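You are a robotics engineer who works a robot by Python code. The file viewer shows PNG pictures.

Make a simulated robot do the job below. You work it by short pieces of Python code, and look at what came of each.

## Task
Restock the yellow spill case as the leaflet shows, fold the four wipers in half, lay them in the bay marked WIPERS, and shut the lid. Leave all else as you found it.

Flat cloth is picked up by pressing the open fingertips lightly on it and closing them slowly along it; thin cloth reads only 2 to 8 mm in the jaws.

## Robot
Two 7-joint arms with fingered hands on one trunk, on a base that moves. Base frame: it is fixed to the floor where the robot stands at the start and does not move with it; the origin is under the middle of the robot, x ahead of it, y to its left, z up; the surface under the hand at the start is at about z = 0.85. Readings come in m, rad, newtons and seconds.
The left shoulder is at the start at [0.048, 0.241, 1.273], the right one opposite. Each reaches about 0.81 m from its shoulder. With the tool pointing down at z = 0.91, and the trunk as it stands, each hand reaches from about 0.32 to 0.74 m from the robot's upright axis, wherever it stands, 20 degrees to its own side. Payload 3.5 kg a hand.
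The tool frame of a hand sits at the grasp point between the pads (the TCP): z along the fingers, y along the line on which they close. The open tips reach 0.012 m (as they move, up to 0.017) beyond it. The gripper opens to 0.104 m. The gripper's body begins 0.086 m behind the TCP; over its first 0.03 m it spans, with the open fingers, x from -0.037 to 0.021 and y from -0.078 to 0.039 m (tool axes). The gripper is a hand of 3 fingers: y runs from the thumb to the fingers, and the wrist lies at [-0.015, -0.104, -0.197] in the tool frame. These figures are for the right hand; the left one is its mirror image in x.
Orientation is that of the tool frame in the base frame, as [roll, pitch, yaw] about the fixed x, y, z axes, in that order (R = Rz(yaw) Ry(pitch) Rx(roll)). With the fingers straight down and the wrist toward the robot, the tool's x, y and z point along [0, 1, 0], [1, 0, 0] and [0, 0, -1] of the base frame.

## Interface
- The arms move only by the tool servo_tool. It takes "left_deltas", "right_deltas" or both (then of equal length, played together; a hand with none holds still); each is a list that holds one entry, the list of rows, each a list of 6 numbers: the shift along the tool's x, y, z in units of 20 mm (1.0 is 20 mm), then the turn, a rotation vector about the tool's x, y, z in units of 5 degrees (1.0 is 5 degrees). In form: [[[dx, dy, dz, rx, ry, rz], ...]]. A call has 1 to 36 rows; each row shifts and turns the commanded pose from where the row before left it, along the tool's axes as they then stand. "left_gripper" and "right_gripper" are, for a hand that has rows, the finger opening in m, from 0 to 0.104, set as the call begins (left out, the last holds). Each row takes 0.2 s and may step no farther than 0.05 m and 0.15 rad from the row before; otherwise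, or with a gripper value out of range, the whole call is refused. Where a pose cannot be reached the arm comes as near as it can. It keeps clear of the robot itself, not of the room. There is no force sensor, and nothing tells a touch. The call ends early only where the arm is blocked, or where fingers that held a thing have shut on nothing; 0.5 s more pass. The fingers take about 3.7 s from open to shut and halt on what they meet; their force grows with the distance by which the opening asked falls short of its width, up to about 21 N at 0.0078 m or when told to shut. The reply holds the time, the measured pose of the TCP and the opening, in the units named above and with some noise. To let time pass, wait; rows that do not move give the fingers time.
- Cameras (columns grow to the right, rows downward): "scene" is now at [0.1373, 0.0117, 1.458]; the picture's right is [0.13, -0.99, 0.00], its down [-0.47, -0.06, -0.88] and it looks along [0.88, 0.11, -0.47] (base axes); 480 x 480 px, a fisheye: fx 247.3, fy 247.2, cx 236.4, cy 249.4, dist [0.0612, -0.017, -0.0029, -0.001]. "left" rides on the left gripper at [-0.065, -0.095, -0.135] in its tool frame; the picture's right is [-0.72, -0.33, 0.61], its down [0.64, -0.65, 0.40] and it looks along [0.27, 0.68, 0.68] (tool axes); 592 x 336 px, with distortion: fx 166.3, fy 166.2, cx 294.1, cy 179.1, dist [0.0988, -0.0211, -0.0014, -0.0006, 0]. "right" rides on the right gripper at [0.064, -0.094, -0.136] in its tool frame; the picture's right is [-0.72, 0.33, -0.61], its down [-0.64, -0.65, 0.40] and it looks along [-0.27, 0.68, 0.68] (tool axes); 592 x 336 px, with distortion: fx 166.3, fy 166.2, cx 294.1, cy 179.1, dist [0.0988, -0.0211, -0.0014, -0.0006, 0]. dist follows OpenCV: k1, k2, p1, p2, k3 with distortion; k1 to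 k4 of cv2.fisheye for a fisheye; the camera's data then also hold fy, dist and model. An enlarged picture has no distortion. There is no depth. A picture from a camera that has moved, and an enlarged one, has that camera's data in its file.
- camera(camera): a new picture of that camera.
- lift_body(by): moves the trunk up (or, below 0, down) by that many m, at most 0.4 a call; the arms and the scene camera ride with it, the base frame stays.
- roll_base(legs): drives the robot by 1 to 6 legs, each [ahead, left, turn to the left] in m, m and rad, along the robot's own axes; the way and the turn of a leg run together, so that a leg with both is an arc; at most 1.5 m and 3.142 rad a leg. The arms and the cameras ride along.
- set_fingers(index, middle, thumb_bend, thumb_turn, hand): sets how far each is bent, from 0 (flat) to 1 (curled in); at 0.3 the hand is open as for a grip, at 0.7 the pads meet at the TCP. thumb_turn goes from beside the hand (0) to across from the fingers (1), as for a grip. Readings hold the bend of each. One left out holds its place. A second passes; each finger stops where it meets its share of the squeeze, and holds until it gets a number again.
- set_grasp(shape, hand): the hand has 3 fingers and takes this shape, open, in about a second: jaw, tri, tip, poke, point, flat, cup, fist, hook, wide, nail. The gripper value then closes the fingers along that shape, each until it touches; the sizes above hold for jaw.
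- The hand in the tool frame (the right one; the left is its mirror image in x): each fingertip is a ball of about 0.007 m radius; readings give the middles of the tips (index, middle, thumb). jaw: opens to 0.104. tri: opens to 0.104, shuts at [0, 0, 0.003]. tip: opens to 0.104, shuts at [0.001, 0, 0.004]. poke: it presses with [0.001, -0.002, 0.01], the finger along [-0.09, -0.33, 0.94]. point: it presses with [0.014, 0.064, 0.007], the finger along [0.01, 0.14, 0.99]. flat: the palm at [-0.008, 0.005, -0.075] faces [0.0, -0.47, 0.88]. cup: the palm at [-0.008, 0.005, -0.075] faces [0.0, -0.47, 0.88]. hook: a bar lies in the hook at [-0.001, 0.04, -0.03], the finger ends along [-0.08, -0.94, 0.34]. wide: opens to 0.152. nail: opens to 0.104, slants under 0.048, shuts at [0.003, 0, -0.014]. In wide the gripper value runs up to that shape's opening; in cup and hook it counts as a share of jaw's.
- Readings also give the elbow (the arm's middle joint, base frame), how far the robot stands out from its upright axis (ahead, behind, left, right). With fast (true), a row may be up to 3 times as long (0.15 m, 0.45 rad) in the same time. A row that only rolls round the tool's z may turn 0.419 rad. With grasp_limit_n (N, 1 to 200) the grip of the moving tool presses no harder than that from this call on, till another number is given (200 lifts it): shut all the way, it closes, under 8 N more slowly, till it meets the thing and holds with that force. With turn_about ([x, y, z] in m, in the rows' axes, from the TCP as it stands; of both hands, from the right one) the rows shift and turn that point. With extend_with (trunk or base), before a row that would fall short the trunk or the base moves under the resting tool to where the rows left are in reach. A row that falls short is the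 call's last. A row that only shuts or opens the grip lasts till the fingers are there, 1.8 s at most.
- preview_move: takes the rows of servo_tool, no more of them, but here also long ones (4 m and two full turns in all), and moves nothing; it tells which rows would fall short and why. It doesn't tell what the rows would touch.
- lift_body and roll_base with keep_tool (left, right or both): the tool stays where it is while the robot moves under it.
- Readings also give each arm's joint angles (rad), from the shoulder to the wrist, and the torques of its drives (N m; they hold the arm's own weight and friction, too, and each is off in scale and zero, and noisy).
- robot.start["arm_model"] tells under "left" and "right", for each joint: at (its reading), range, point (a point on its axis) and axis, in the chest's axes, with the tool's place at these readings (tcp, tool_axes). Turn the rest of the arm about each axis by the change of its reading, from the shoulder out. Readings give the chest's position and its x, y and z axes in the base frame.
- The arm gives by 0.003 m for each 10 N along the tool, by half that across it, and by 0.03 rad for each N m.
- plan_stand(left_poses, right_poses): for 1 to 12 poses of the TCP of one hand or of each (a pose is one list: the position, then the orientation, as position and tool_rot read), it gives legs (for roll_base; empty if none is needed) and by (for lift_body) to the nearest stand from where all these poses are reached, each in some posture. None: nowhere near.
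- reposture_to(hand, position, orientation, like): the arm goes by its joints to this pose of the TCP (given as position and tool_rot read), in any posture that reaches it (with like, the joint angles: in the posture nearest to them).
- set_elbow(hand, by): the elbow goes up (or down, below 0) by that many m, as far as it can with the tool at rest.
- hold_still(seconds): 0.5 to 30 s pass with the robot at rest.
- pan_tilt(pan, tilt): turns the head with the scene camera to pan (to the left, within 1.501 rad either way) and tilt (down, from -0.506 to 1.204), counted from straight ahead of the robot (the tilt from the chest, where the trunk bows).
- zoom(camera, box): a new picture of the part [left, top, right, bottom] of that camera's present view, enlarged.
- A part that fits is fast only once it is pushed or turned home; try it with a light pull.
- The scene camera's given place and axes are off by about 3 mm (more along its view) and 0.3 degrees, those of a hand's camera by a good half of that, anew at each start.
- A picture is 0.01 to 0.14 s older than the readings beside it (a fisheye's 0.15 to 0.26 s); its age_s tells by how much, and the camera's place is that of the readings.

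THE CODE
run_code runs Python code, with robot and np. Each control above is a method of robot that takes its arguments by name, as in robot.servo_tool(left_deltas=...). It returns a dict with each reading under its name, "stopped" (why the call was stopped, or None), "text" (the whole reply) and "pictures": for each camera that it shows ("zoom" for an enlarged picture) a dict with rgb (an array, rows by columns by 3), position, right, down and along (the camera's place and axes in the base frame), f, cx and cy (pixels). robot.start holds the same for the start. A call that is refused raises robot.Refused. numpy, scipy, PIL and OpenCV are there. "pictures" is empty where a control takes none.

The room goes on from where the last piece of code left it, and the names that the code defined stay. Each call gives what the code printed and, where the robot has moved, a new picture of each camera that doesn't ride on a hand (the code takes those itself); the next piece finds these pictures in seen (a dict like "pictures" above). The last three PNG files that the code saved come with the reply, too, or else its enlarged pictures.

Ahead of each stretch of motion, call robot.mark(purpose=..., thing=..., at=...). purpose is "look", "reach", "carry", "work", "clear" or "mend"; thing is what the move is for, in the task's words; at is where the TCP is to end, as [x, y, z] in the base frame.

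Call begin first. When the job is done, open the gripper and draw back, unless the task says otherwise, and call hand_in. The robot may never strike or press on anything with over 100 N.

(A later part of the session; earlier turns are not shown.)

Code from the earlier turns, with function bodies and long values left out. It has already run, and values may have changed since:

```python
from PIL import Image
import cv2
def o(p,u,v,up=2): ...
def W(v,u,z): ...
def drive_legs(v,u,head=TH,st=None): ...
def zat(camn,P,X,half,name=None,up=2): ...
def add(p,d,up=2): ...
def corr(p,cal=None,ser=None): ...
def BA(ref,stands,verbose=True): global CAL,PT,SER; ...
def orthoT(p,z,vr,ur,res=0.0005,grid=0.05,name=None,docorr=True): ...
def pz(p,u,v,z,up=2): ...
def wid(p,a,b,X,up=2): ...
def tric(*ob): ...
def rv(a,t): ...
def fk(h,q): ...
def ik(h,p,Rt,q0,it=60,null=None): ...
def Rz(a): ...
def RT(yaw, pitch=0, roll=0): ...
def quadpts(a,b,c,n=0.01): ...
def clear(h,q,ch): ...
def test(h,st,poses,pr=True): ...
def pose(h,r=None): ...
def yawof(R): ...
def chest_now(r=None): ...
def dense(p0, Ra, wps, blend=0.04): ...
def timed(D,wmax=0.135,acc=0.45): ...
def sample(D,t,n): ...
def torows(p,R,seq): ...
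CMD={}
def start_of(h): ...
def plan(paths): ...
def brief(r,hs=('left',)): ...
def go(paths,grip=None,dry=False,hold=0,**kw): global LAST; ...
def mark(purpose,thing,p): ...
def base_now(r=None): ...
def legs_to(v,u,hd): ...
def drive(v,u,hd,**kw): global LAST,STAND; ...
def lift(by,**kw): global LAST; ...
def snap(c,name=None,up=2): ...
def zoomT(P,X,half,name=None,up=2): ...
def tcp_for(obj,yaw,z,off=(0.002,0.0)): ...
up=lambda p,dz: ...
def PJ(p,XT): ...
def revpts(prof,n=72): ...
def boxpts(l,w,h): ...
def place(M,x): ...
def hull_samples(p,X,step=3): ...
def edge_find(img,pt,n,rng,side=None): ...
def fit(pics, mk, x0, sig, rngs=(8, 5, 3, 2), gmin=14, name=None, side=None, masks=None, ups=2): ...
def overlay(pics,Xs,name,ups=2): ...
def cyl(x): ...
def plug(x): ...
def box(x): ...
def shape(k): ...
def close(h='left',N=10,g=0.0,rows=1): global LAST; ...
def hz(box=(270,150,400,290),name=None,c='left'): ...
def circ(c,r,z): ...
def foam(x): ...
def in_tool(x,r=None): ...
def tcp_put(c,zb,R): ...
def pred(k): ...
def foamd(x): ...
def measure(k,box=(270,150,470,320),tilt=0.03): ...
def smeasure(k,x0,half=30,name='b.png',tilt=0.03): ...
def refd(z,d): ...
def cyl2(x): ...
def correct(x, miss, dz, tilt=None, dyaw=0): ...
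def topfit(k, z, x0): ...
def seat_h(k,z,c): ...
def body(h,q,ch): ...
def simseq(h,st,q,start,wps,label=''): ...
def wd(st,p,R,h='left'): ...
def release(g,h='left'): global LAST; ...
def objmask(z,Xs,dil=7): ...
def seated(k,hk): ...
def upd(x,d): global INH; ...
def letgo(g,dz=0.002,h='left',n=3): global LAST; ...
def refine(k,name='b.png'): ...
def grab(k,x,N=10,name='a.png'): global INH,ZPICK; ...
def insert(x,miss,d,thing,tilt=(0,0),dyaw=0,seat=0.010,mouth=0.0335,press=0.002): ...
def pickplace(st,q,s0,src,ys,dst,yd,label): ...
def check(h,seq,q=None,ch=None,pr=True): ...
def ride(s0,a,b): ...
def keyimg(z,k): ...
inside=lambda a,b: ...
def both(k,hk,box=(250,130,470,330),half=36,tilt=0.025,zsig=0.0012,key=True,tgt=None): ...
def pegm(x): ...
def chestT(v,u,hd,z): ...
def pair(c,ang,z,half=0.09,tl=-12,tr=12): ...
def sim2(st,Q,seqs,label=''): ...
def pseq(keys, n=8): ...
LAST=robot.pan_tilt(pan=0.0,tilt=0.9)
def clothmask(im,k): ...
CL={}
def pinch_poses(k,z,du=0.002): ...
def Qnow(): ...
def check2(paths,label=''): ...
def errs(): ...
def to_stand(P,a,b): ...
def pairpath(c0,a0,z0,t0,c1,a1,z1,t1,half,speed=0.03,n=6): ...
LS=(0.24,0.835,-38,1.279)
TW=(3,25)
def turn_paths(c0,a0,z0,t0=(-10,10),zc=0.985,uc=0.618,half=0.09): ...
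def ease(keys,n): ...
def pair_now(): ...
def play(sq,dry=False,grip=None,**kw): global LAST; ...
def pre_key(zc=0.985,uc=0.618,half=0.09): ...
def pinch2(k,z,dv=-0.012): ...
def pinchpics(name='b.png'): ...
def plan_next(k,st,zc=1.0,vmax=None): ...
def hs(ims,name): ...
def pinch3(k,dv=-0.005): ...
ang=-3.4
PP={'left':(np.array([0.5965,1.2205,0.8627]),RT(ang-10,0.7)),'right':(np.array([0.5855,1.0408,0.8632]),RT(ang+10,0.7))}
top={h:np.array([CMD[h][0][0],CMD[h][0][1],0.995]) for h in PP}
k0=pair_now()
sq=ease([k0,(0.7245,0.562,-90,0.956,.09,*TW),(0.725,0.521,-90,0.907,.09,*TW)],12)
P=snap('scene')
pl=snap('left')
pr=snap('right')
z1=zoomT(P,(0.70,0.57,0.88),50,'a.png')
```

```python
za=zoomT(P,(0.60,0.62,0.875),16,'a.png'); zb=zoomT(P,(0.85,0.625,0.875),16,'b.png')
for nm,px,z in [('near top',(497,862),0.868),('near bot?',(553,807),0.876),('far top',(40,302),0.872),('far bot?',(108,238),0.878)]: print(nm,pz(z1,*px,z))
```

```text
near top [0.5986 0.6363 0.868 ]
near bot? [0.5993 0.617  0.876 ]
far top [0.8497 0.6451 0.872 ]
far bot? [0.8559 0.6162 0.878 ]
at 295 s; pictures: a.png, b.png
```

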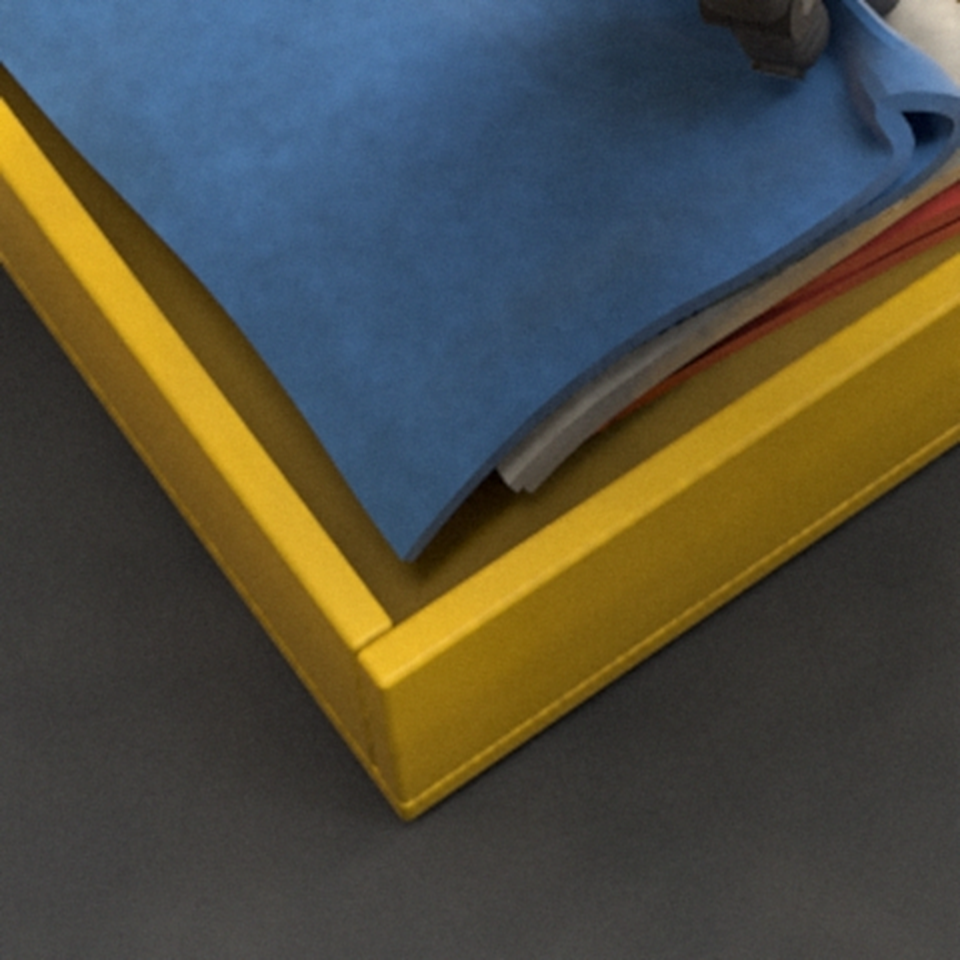

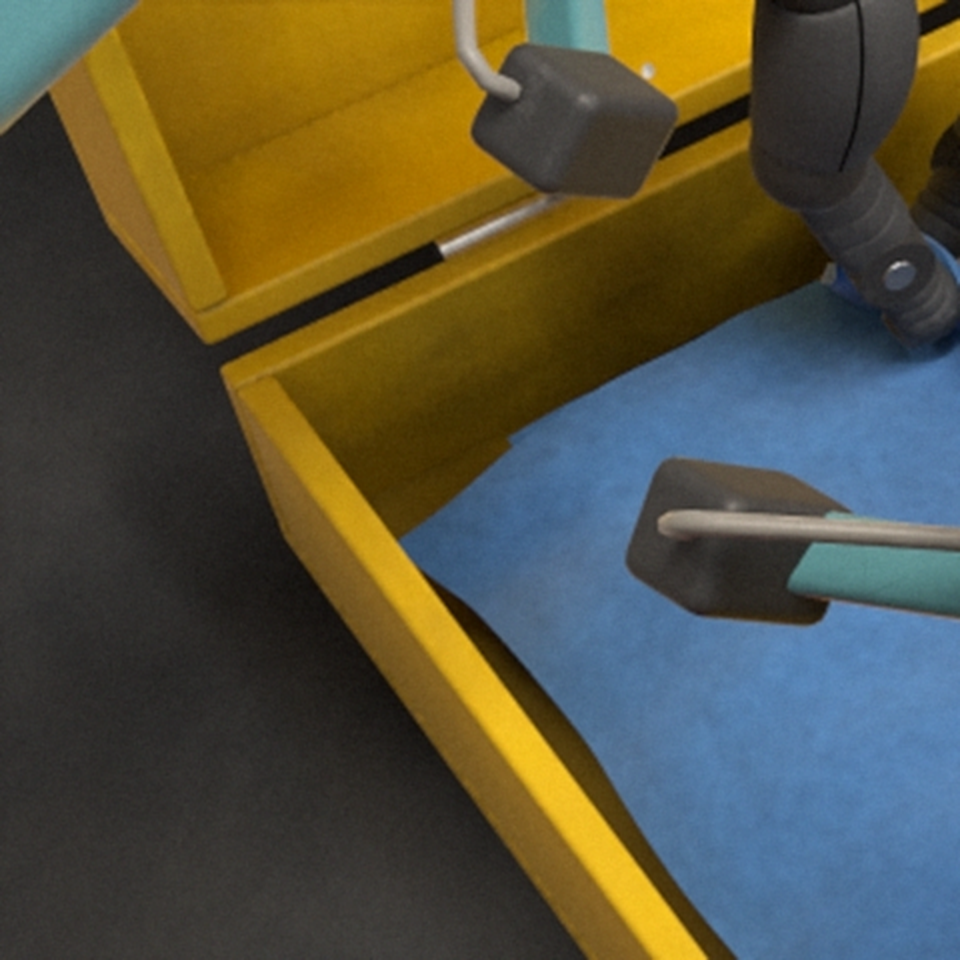

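```python
for z in (0.866,0.872,0.878): print('far top',pz(zb,385,553,z),'far bot',pz(zb,507,438,z+0.008),'near top',pz(za,407,558,z),'near bot',pz(za,497,468,z+0.008))
k0=pair_now(); print(np.round(k0,4))
keys=[k0,(0.725,0.55,-90,0.965,.09,*TW),(0.725,0.545,-90,1.012,.09,*TW),(0.725,0.49,-90,1.012,.09,*TW),(0.725,0.515,-90,0.985,.09,*TW),(0.725,0.575,-90,0.945,.09,*TW),(0.725,0.607,-90,0.905,.09,*TW)]
sim2(chest_now(),Qnow(),ease(keys,36),'flip');
```

```text
far top [0.8533 0.6486 0.866 ] far bot [0.8595 0.6156 0.874 ] near top [0.5991 0.6369 0.866 ] near bot [0.6002 0.6169 0.874 ]
far top [0.8478 0.6498 0.872 ] far bot [0.8538 0.6171 0.88  ] near top [0.5963 0.6382 0.872 ] near bot [0.5973 0.6184 0.88  ]
far top [0.8422 0.651  0.878 ] far bot [0.8481 0.6187 0.886 ] near top [0.5935 0.6396 0.878 ] near bot [0.5945 0.62   0.886 ]
[  0.725   0.521 -90.      0.907   0.09    3.     25.   ]
flip     ik 0.000 0.000 env 0.044 arms 0.041 j6 L 0.94..1.16 R 1.56..1.75 L [ 1.   0.5 -0.9  1.1  1.2 -1.  -0.5] R [ 1.3 -0.1 -1.8  1.4 -2.4  1.7 -1. ]
at 295 s; pictures: none, as the robot has not moved
```

```python
keys=[k0,(0.725,0.528,-90,0.965,.09,*TW),(0.725,0.494,-90,1.024,.09,*TW)]
sq=ease(keys,11)
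Q=sim2(chest_now(),Qnow(),sq,'up')
keys2=[keys[-1],(0.725,0.513,-90,0.992,.09,*TW),(0.725,0.563,-90,0.956,.09,*TW),(0.725,0.603,-90,0.904,.09,*TW)]
sim2(chest_now(),Q,ease(keys2,16),'down')
mark('mend','blue wiper',(0.815,0.603,0.904))
play(sq)
P=snap('scene'); pl=snap('left'); pr=snap('right')
z1=zoomT(P,(0.70,0.55,0.92),62,'a.png')
Image.fromarray(cv2.resize(np.vstack([pl['rgb'],pr['rgb']]),None,fx=2,fy=2,interpolation=cv2.INTER_CUBIC)).save('b.png')
```

```text
up       ik 0.000 0.000 env 0.045 arms 0.041 j6 L 0.94..1.11 R 1.56..1.69 L [ 1.4  0.1 -0.9  0.6  1.2 -1.1 -0.5] R [ 1.6  0.2 -1.6  1.6 -2.3  1.7 -1.3]
down     ik 0.000 0.000 env 0.043 arms 0.041 j6 L 0.99..1.11 R 1.65..1.69 L [ 1.   0.4 -0.9  1.1  1.2 -1.  -0.5] R [ 1.3 -0.1 -1.8  1.4 -2.4  1.6 -1. ]
t 297.9 stopped=None | left [0.8146 0.4933 1.0238] yaw -87.1 zax [ 0.004 -0.001 -1.   ] open 0.0000 elbow [0.66 0.83 1.21] | right [0.6353 0.4937 1.0242] yaw -65.1 zax [-0.  0. -1.] open 0.0000 elbow [0.36 0.41 1.25]
at 298 s; pictures: scene, a.png, b.png
```

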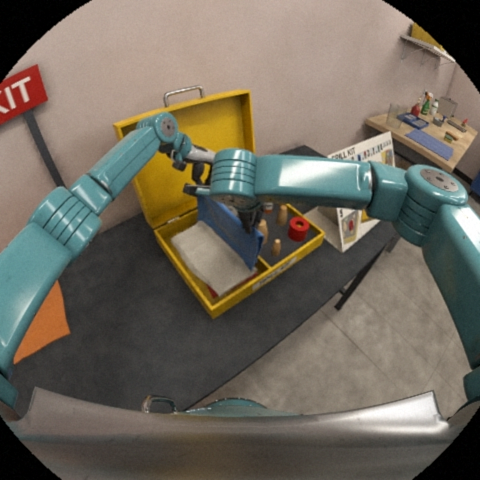

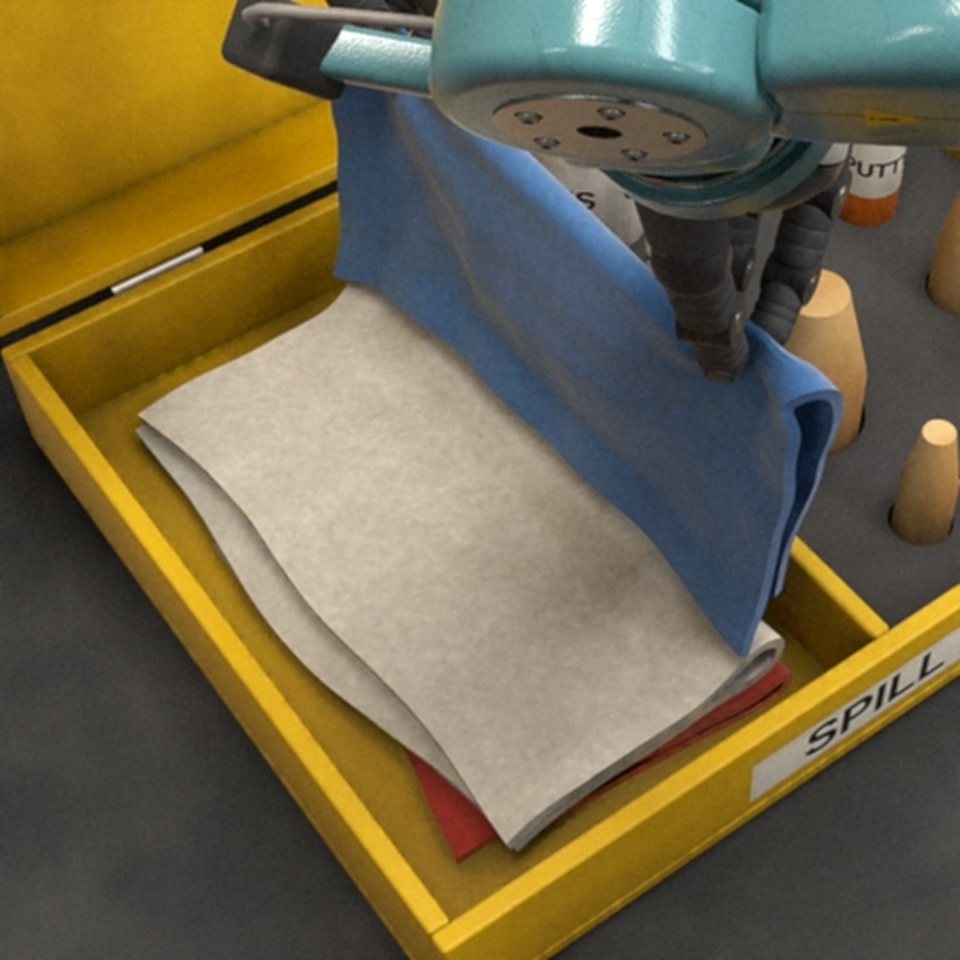

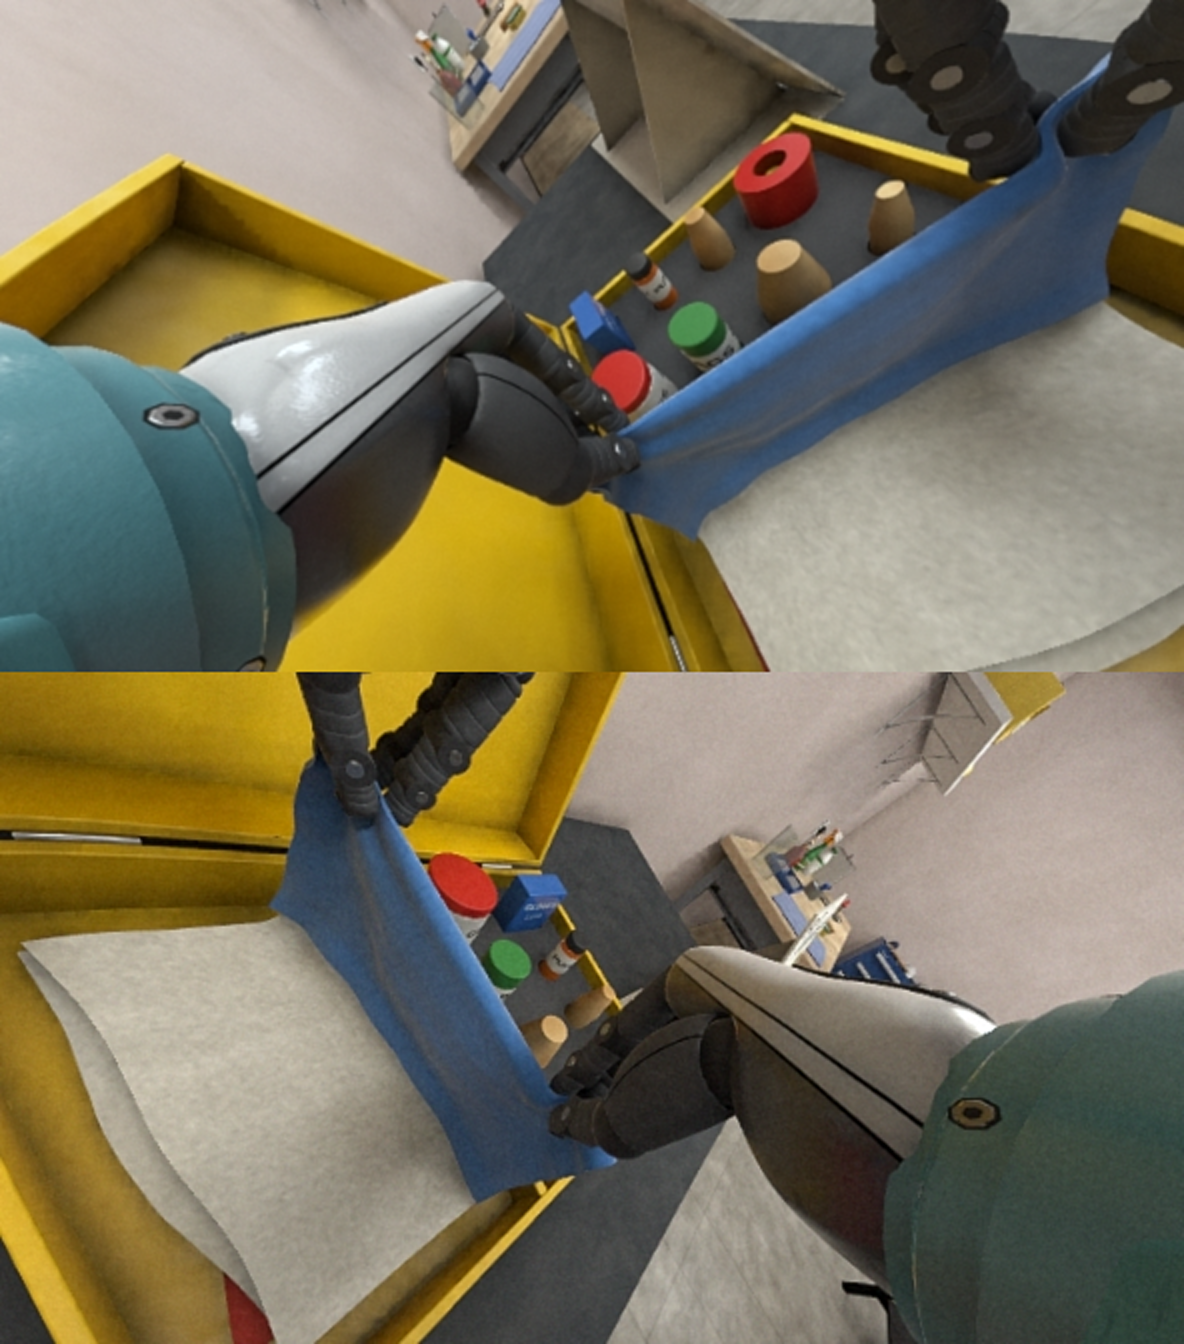

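```python
print('near',tric(o(z1,742,655),o(pl,1107,300),o(pr,477,529)))
print('far',tric(o(z1,335,277),o(pl,697,538),o(pr,273,234)))
print('white crease near',pz(z1,780,645,0.880), 'white far crease', tric(o(z1,347,285),o(pl,705,522)))
```

```text
near (array([0.5999, 0.5147, 0.8944]), [0.0013, 0.0005, 0.0008])
far (array([0.842 , 0.5314, 0.9018]), [0.0009, 0.0017, 0.0014])
white crease near [0.6021 0.4929 0.88  ] white far crease (array([0.8308, 0.5282, 0.9046]), [0.0038, 0.0038])
at 298 s; pictures: none, as the robot has not moved
```

```python
def pair(c,ang,z,half=0.09,tl=-12,tr=12,pit=0):
    n=Rz(np.radians(ang))@np.array([0,1.,0]); c=np.array([c[0],c[1],z]); Rp=rv(n,-np.radians(pit))
    return {'left':(c+half*n,Rp@RT(ang+tl)),'right':(c-half*n,Rp@RT(ang+tr))}
ka=(0.725,0.494,-90,1.024,.09,*TW,0); kb=(0.725,0.477,-90,1.016,.09,*TW,13)
print(pair(kb[:2],*kb[2:])['left'][1][:,2])
sq=ease([ka,kb],5); Q=sim2(chest_now(),Qnow(),sq,'tip')
keys2=[kb,(0.725,0.50,-90,0.994,.09,*TW,13),(0.725,0.56,-90,0.957,.09,*TW,13),(0.725,0.606,-90,0.904,.09,*TW,13)]
sim2(chest_now(),Q,ease(keys2,16),'down')
play(sq)
P=snap('scene'); pl=snap('left'); pr=snap('right')
z1=zoomT(P,(0.70,0.55,0.92),62,'a.png')
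Image.fromarray(cv2.resize(np.vstack([pl['rgb'],pr['rgb']]),None,fx=2,fy=2,interpolation=cv2.INTER_CUBIC)).save('b.png')
```

```text
[ 0.     -0.225  -0.9744]
tip      ik 0.000 0.000 env 0.064 arms 0.041 j6 L 0.94..1.09 R 1.70..1.77 L [ 1.2  0.2 -0.8  0.8  1.2 -0.9 -0.6] R [ 1.6  0.1 -1.8  1.6 -2.4  1.8 -1.2]
down     ik 0.000 0.000 env 0.048 arms 0.041 j6 L 0.84..0.94 R 1.77..1.82 L [ 0.8  0.5 -0.7  1.2  1.3 -0.8 -0.7] R [ 1.3 -0.3 -1.9  1.3 -2.5  1.8 -1. ]
t 303.9 stopped=None | left [0.815  0.4767 1.0161] yaw -86.8 zax [ 0.    -0.225 -0.974] open 0.0000 elbow [0.67 0.86 1.17] | right [0.6352 0.4775 1.016 ] yaw -64.4 zax [ 0.001 -0.224 -0.975] open 0.0000 elbow [0.37 0.43 1.25]
at 304 s; pictures: scene, a.png, b.png
```

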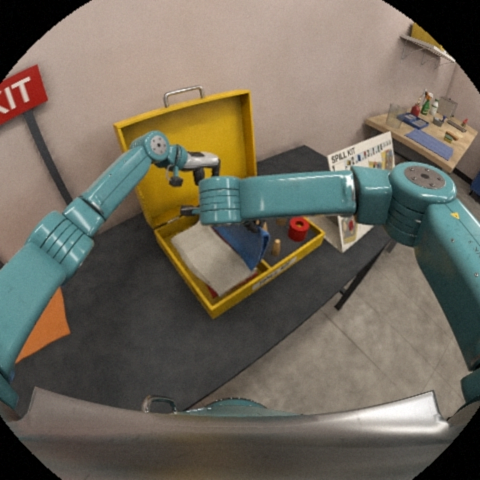

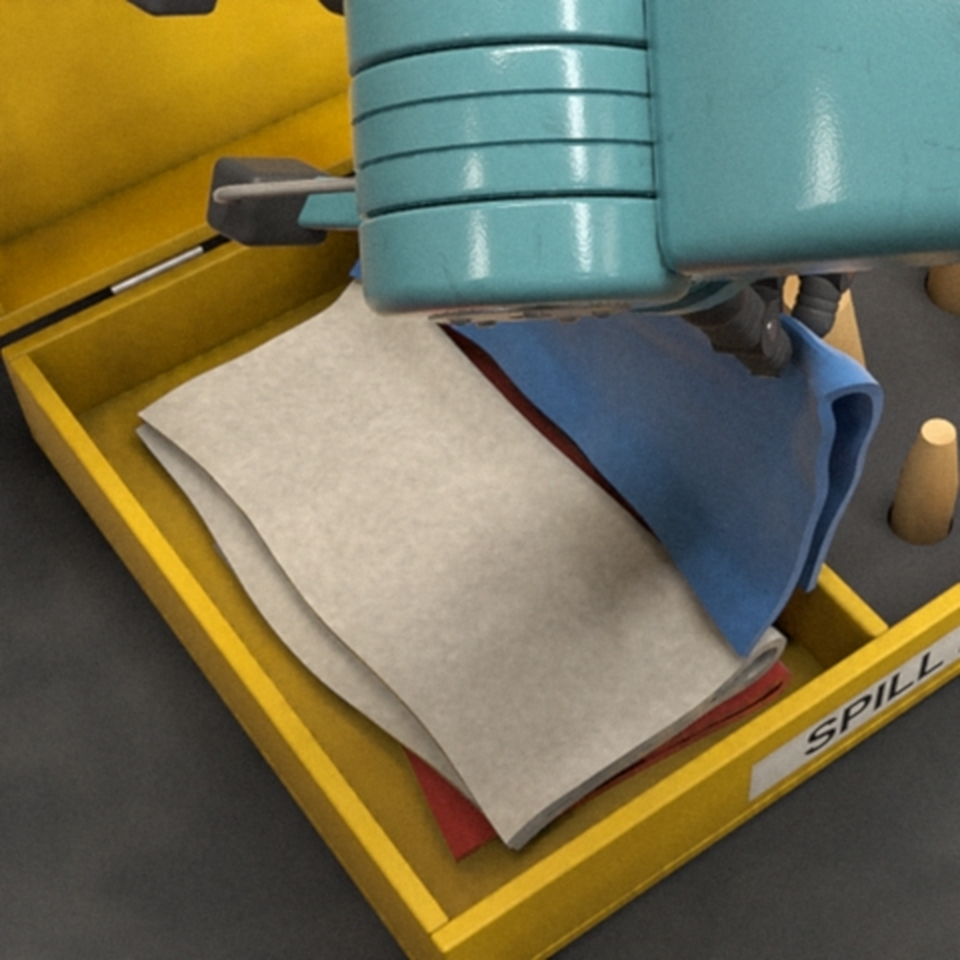

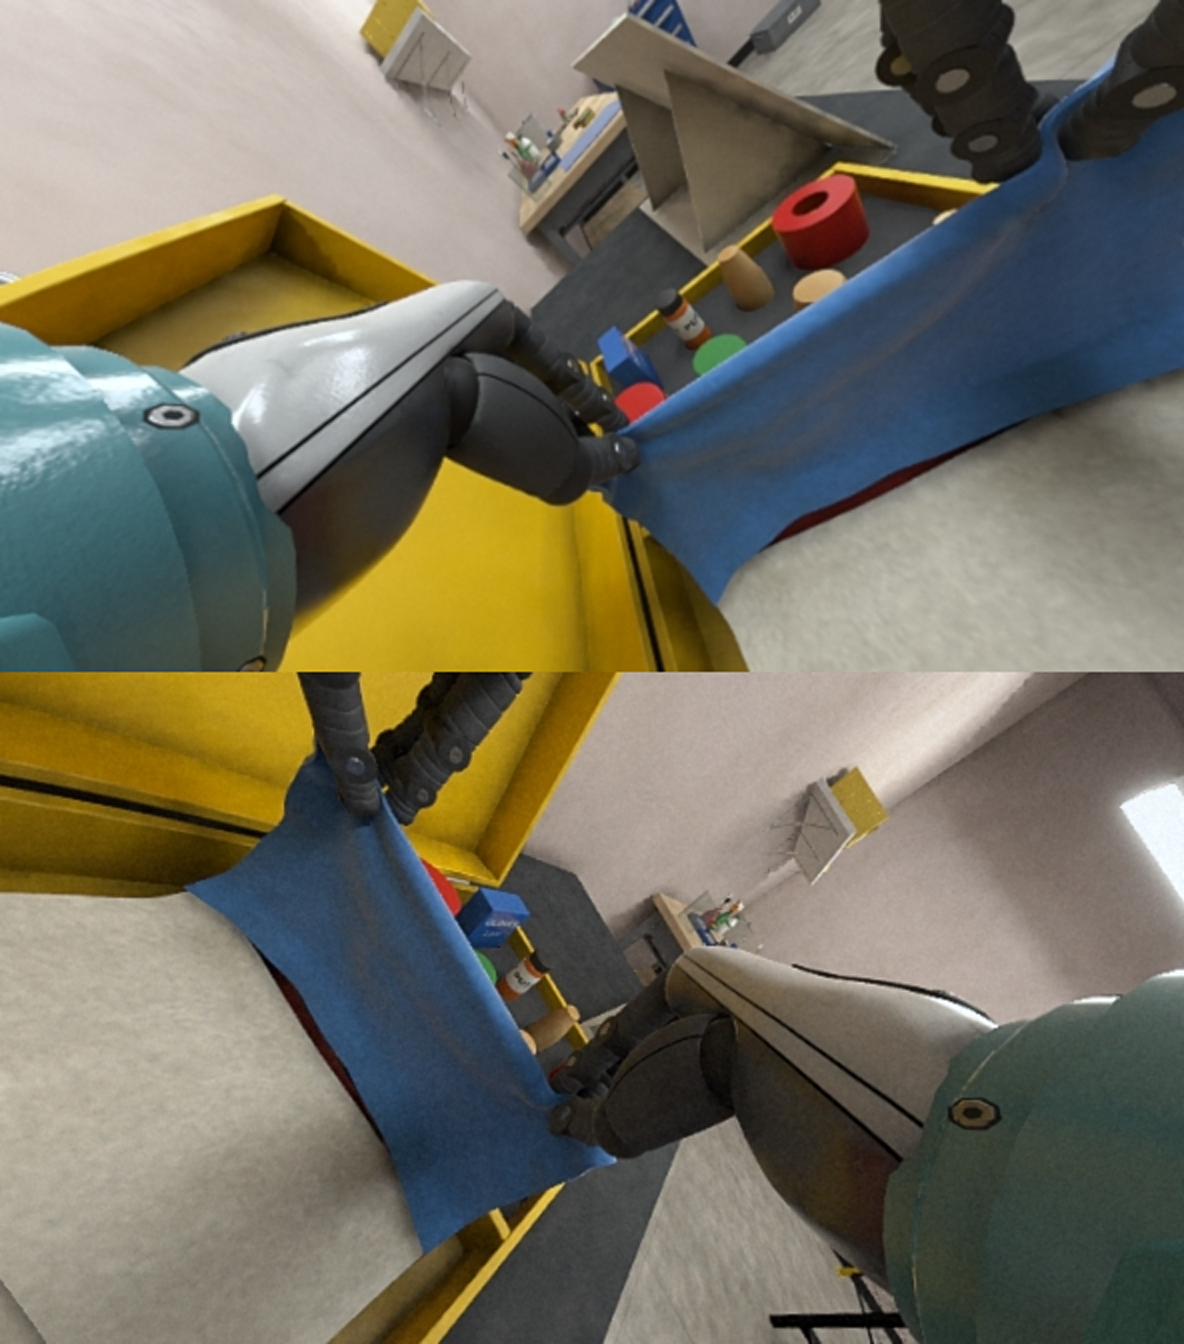

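```python
kc=(0.725,0.472,-90,1.031,.09,*TW,13)
sq=ease([kb,kc],3); play(sq)
P=snap('scene'); pl=snap('left'); pr=snap('right')
z1=zoomT(P,(0.70,0.55,0.92),62,'a.png')
Image.fromarray(cv2.resize(np.vstack([pl['rgb'],pr['rgb']]),None,fx=2,fy=2,interpolation=cv2.INTER_CUBIC)).save('b.png')
```

```text
t 309.5 stopped=None | left [0.8147 0.4722 1.0307] yaw -86.9 zax [-0.    -0.224 -0.975] open 0.0000 elbow [0.67 0.85 1.18] | right [0.6353 0.4719 1.031 ] yaw -64.4 zax [ 0.001 -0.224 -0.975] open 0.0000 elbow [0.37 0.42 1.26]
at 310 s; pictures: scene, a.png, b.png
```

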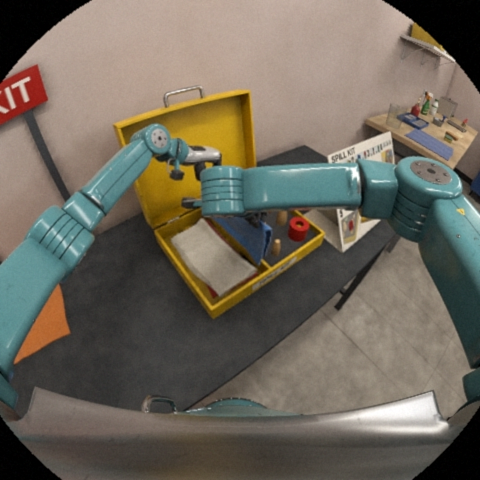

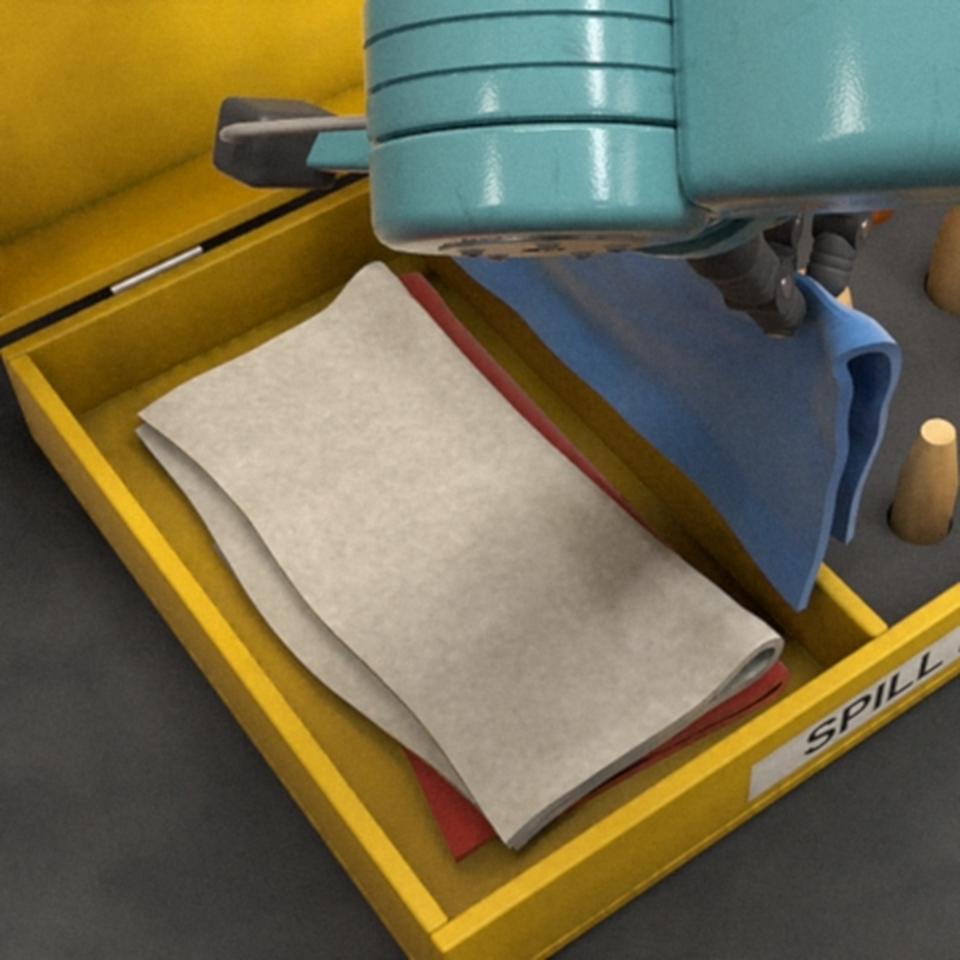

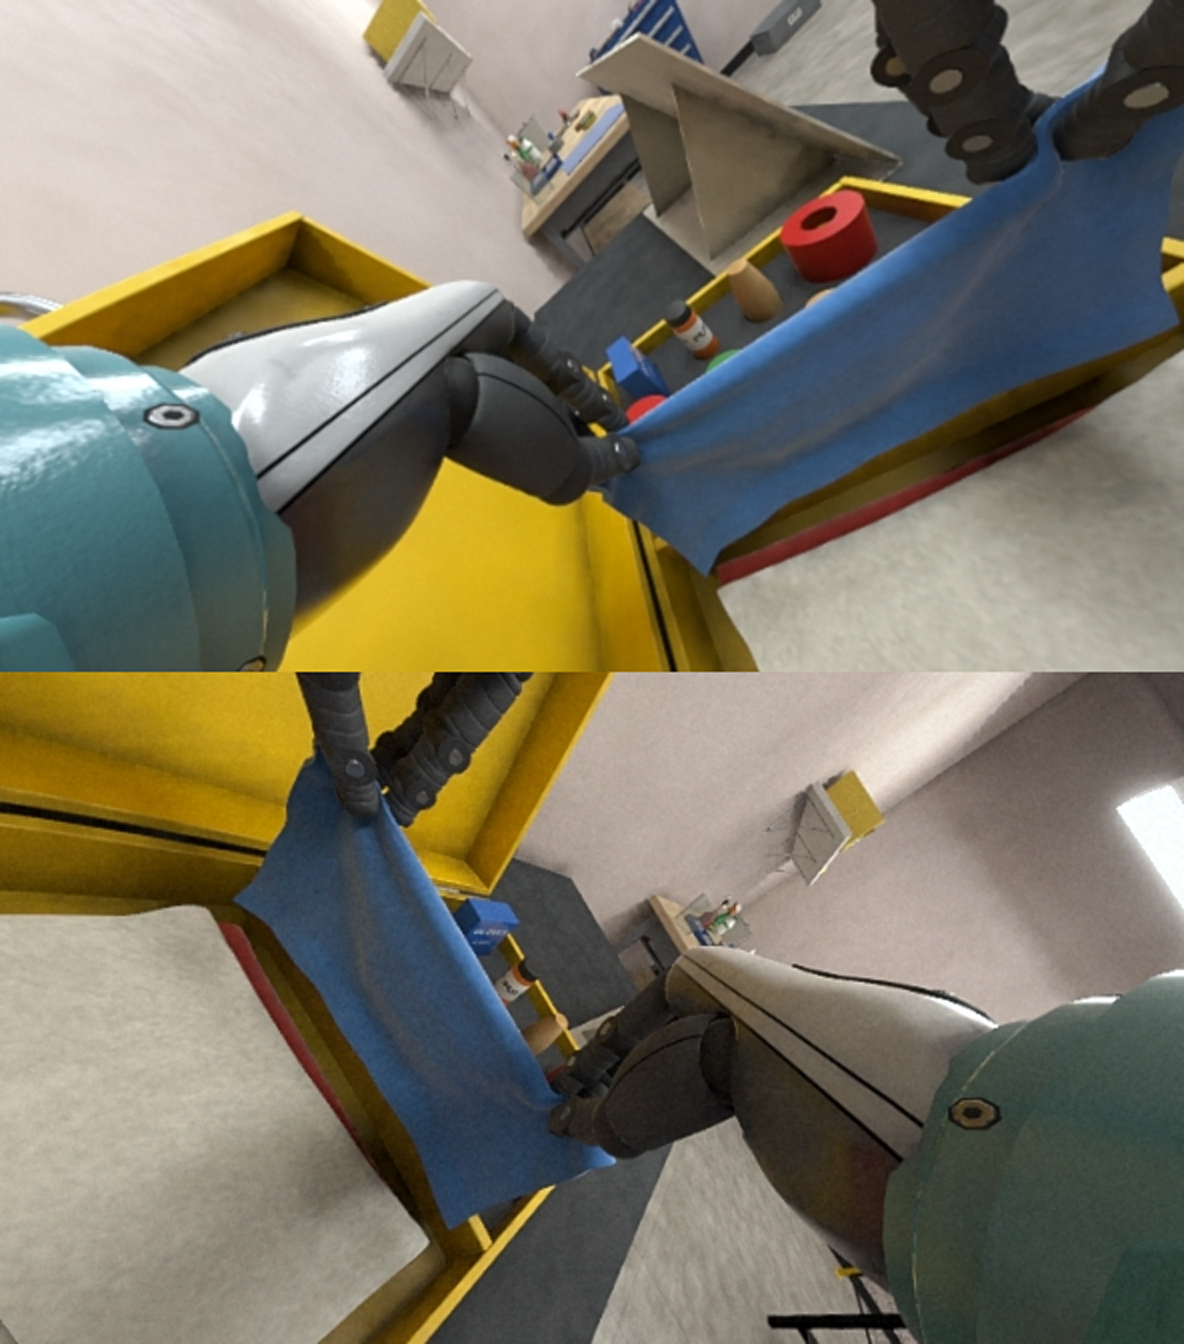

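```python
keys2=[kc,(0.725,0.486,-90,1.003,.09,*TW,13),(0.725,0.527,-90,0.978,.09,*TW,13),(0.725,0.572,-90,0.946,.09,*TW,13),(0.725,0.602,-90,0.905,.09,*TW,13)]
sq=ease(keys2,17); sim2(chest_now(),Qnow(),sq,'down')
mark('carry','blue wiper',(0.815,0.602,0.905))
play(sq); errs()
P=snap('scene'); pl=snap('left'); pr=snap('right')
z1=zoomT(P,(0.70,0.55,0.89),55,'a.png')
Image.fromarray(cv2.resize(np.vstack([pl['rgb'],pr['rgb']]),None,fx=2,fy=2,interpolation=cv2.INTER_CUBIC)).save('b.png')
```

```text
down     ik 0.000 0.000 env 0.048 arms 0.041 j6 L 0.81..0.94 R 1.77..1.82 L [ 0.8  0.5 -0.8  1.2  1.4 -0.8 -0.7] R [ 1.3 -0.2 -1.9  1.3 -2.5  1.8 -1. ]
t 313.8 stopped=None | left [0.8149 0.6023 0.905 ] yaw -86.8 zax [ 0.    -0.224 -0.975] open 0.0000 elbow [0.67 0.98 1.1 ] | right [0.6351 0.6016 0.905 ] yaw -64.4 zax [ 0.003 -0.223 -0.975] open 0.0000 elbow [0.4  0.53 1.16]
left err [-0.0001  0.0003  0.    ]
right err [ 0.0001 -0.0004  0.    ]
at 314 s; pictures: scene, a.png, b.png
```

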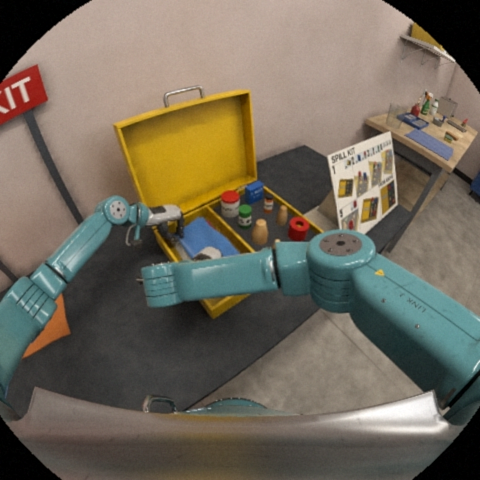

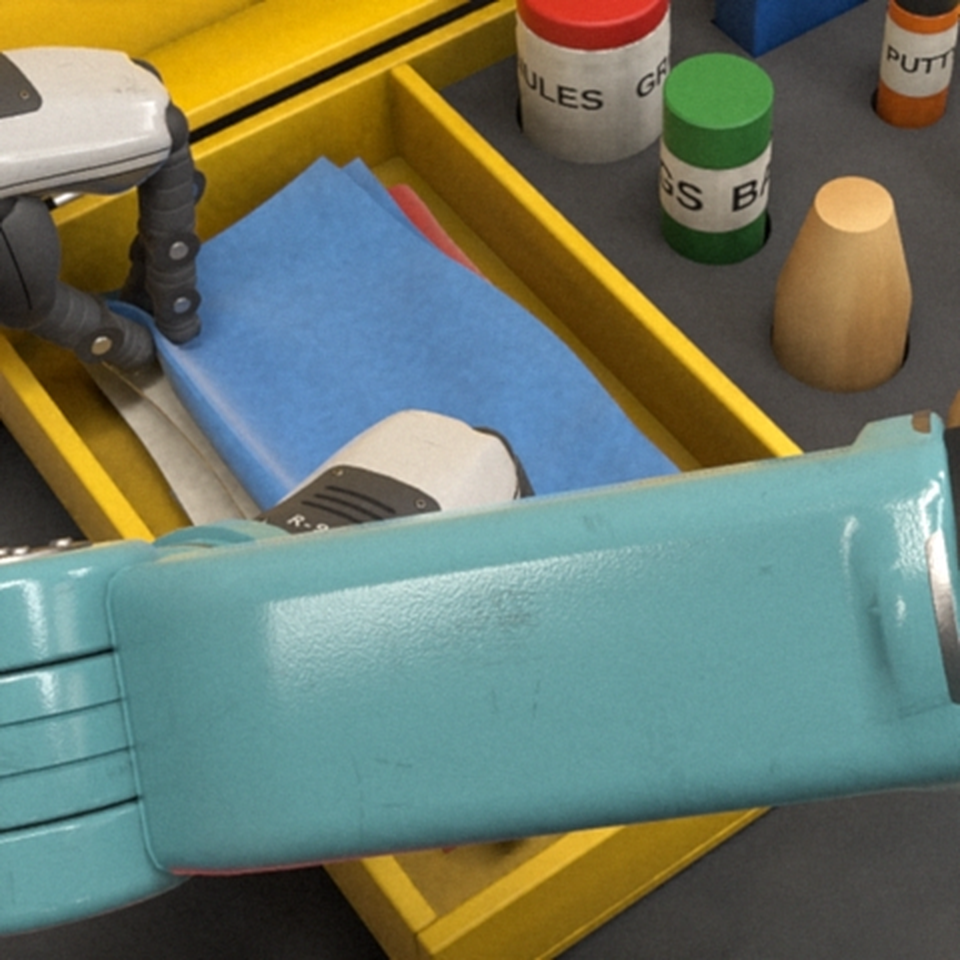

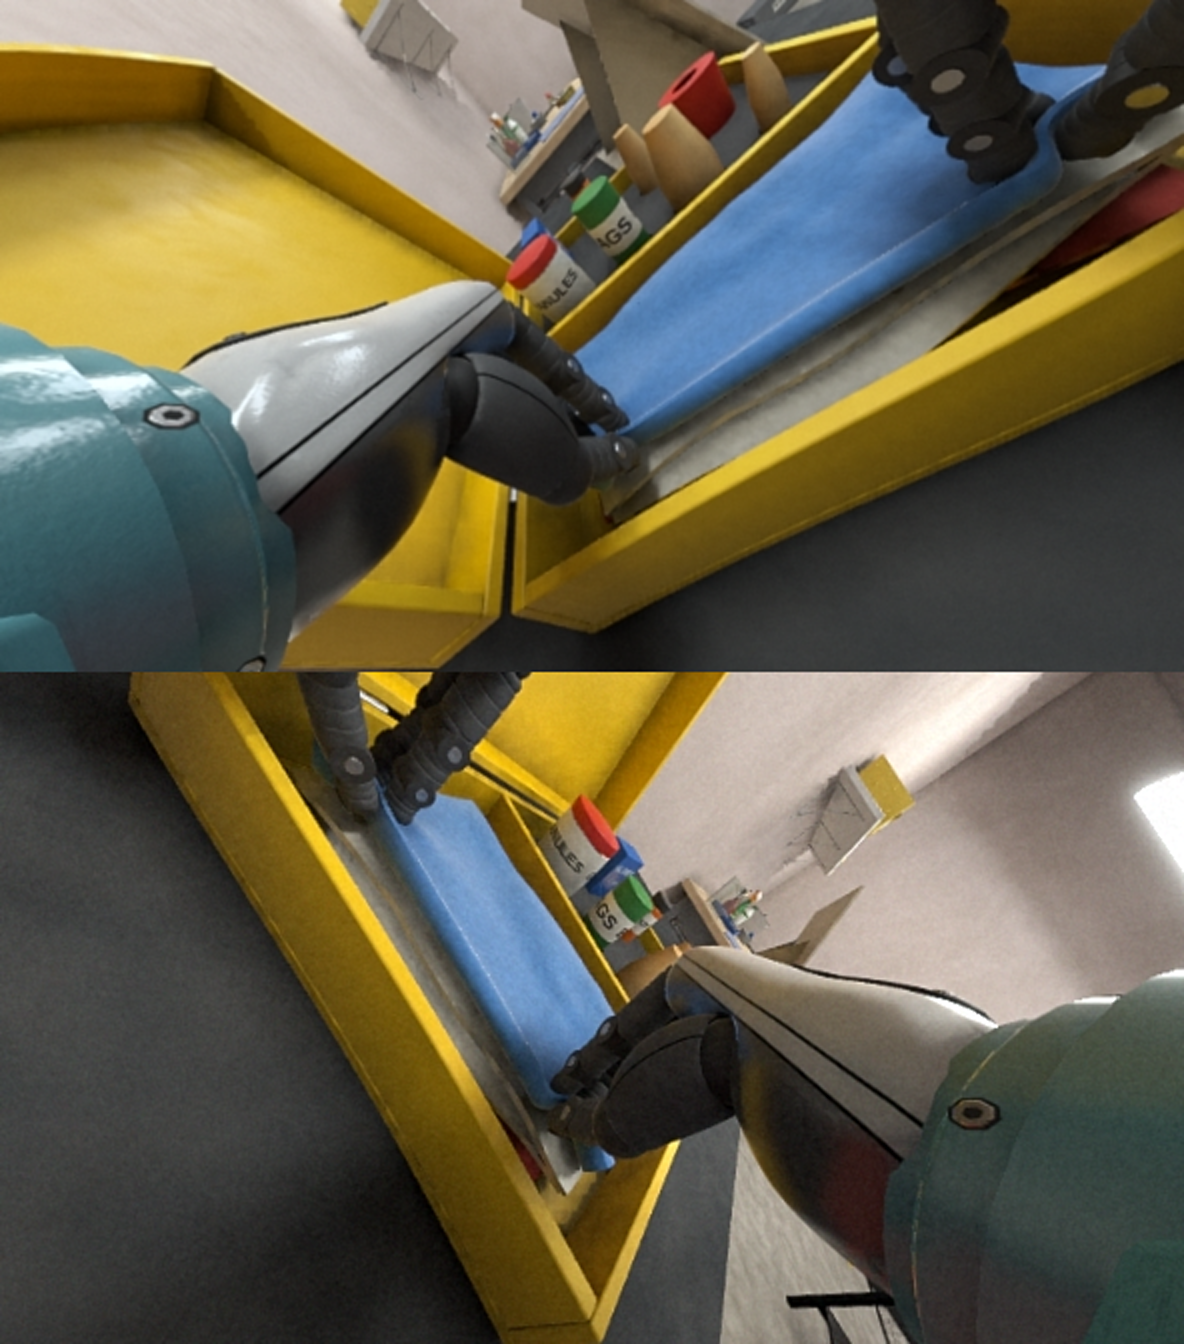

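```python
CL['orange']={'c':(0.875,1.131),'left':(0.876,1.221),'right':(0.8735,1.041)}
B0=(*base_now()[0],base_now()[1],1.279)
STO=(0.24,1.03,5,1.279)
key=plan_next('orange',STO,vmax=0.78)
kk=(0.725,0.602,-90,0.905,.09,*TW,13); k1=(0.725,0.607,-90,0.907,.09,*TW,13); k2=(0.725,0.61,-90,0.955,.09,*TW,8)
s1=ease([k1,k2,(*key,0)],12); sim2(chest_now(),Qnow(),s1,'clear')
mark('clear','blue wiper',pair(key[:2],*key[2:])['left'][0])
play(ease([kk,k1],4),grip={'left':0.022,'right':0.022})
play(s1,grip={'left':0.04,'right':0.04})
P=snap('scene'); pl=snap('left'); pr=snap('right')
z1=zoomT(P,(0.72,0.57,0.88),58,'a.png')
Image.fromarray(cv2.resize(np.vstack([pl['rgb'],pr['rgb']]),None,fx=2,fy=2,interpolation=cv2.INTER_CUBIC)).save('b.png')
```

```text
(0.24, 1.03, 5, 1.279) [  0.71    0.549 -43.001   1.      0.09  -10.     10.   ]
clear    ik 0.000 0.000 env 0.044 arms 0.033 j6 L 1.00..1.34 R 1.31..1.80 L [ 1.   0.6 -0.9  1.7  0.7 -1.3  0.6] R [ 1.5  0.4 -1.6  1.6 -2.4  1.3 -1.8]
reach    ik 0.000 0.000 env 0.283 arms 0.033 j6 L 0.85..1.32 R 0.84..1.29 L [ 1.2  0.3 -0.9  1.2  0.7 -1.2  0.4] R [ 1.5  0.2 -1.6  1.2 -2.3  1.1 -2.1]
[  0.741   1.2   -47.      0.985   0.09    3.     25.   ]
turn     ik 0.000 0.000 env 0.287 arms 0.033 j6 L 1.13..1.17 R 1.13..1.86 L [ 1.1  0.6 -0.9  1.3  1.2 -1.2 -0.4] R [ 1.4 -0.1 -1.6  1.5 -2.4  1.9 -1.1]
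lay      ik 0.000 0.000 env 0.041 arms 0.041 j6 L 0.92..1.14 R 1.57..1.85 L [ 1.1  0.1 -0.9  0.6  1.2 -0.9 -0.7] R [ 1.3  0.1 -1.7  1.4 -2.5  1.6 -1.2]
clear    ik 0.000 0.000 env 0.049 arms 0.033 j6 L 0.84..1.36 R 1.30..1.89 L [ 1.   0.5 -0.9  1.7  0.7 -1.4  0.6] R [ 1.5  0.3 -1.6  1.6 -2.4  1.3 -1.8]
t 315.2 stopped=None | left [0.8149 0.6064 0.9067] yaw -86.9 zax [-0.    -0.225 -0.974] open 0.0227 elbow [0.67 0.98 1.1 ] | right [0.635  0.6064 0.9074] yaw -64.4 zax [ 0.003 -0.223 -0.975] open 0.0220 elbow [0.4  0.53 1.16]
t 318.1 stopped=None | left [0.7714 0.6151 1.    ] yaw -53.1 zax [ 0.004 -0.002 -1.   ] open 0.0392 elbow [0.68 0.97 1.12] | right [0.6482 0.4827 1.0005] yaw -33.1 zax [ 0.001 -0.001 -1.   ] open 0.0389 elbow [0.32 0.38 1.24]
at 318 s; pictures: scene, a.png, b.png
```

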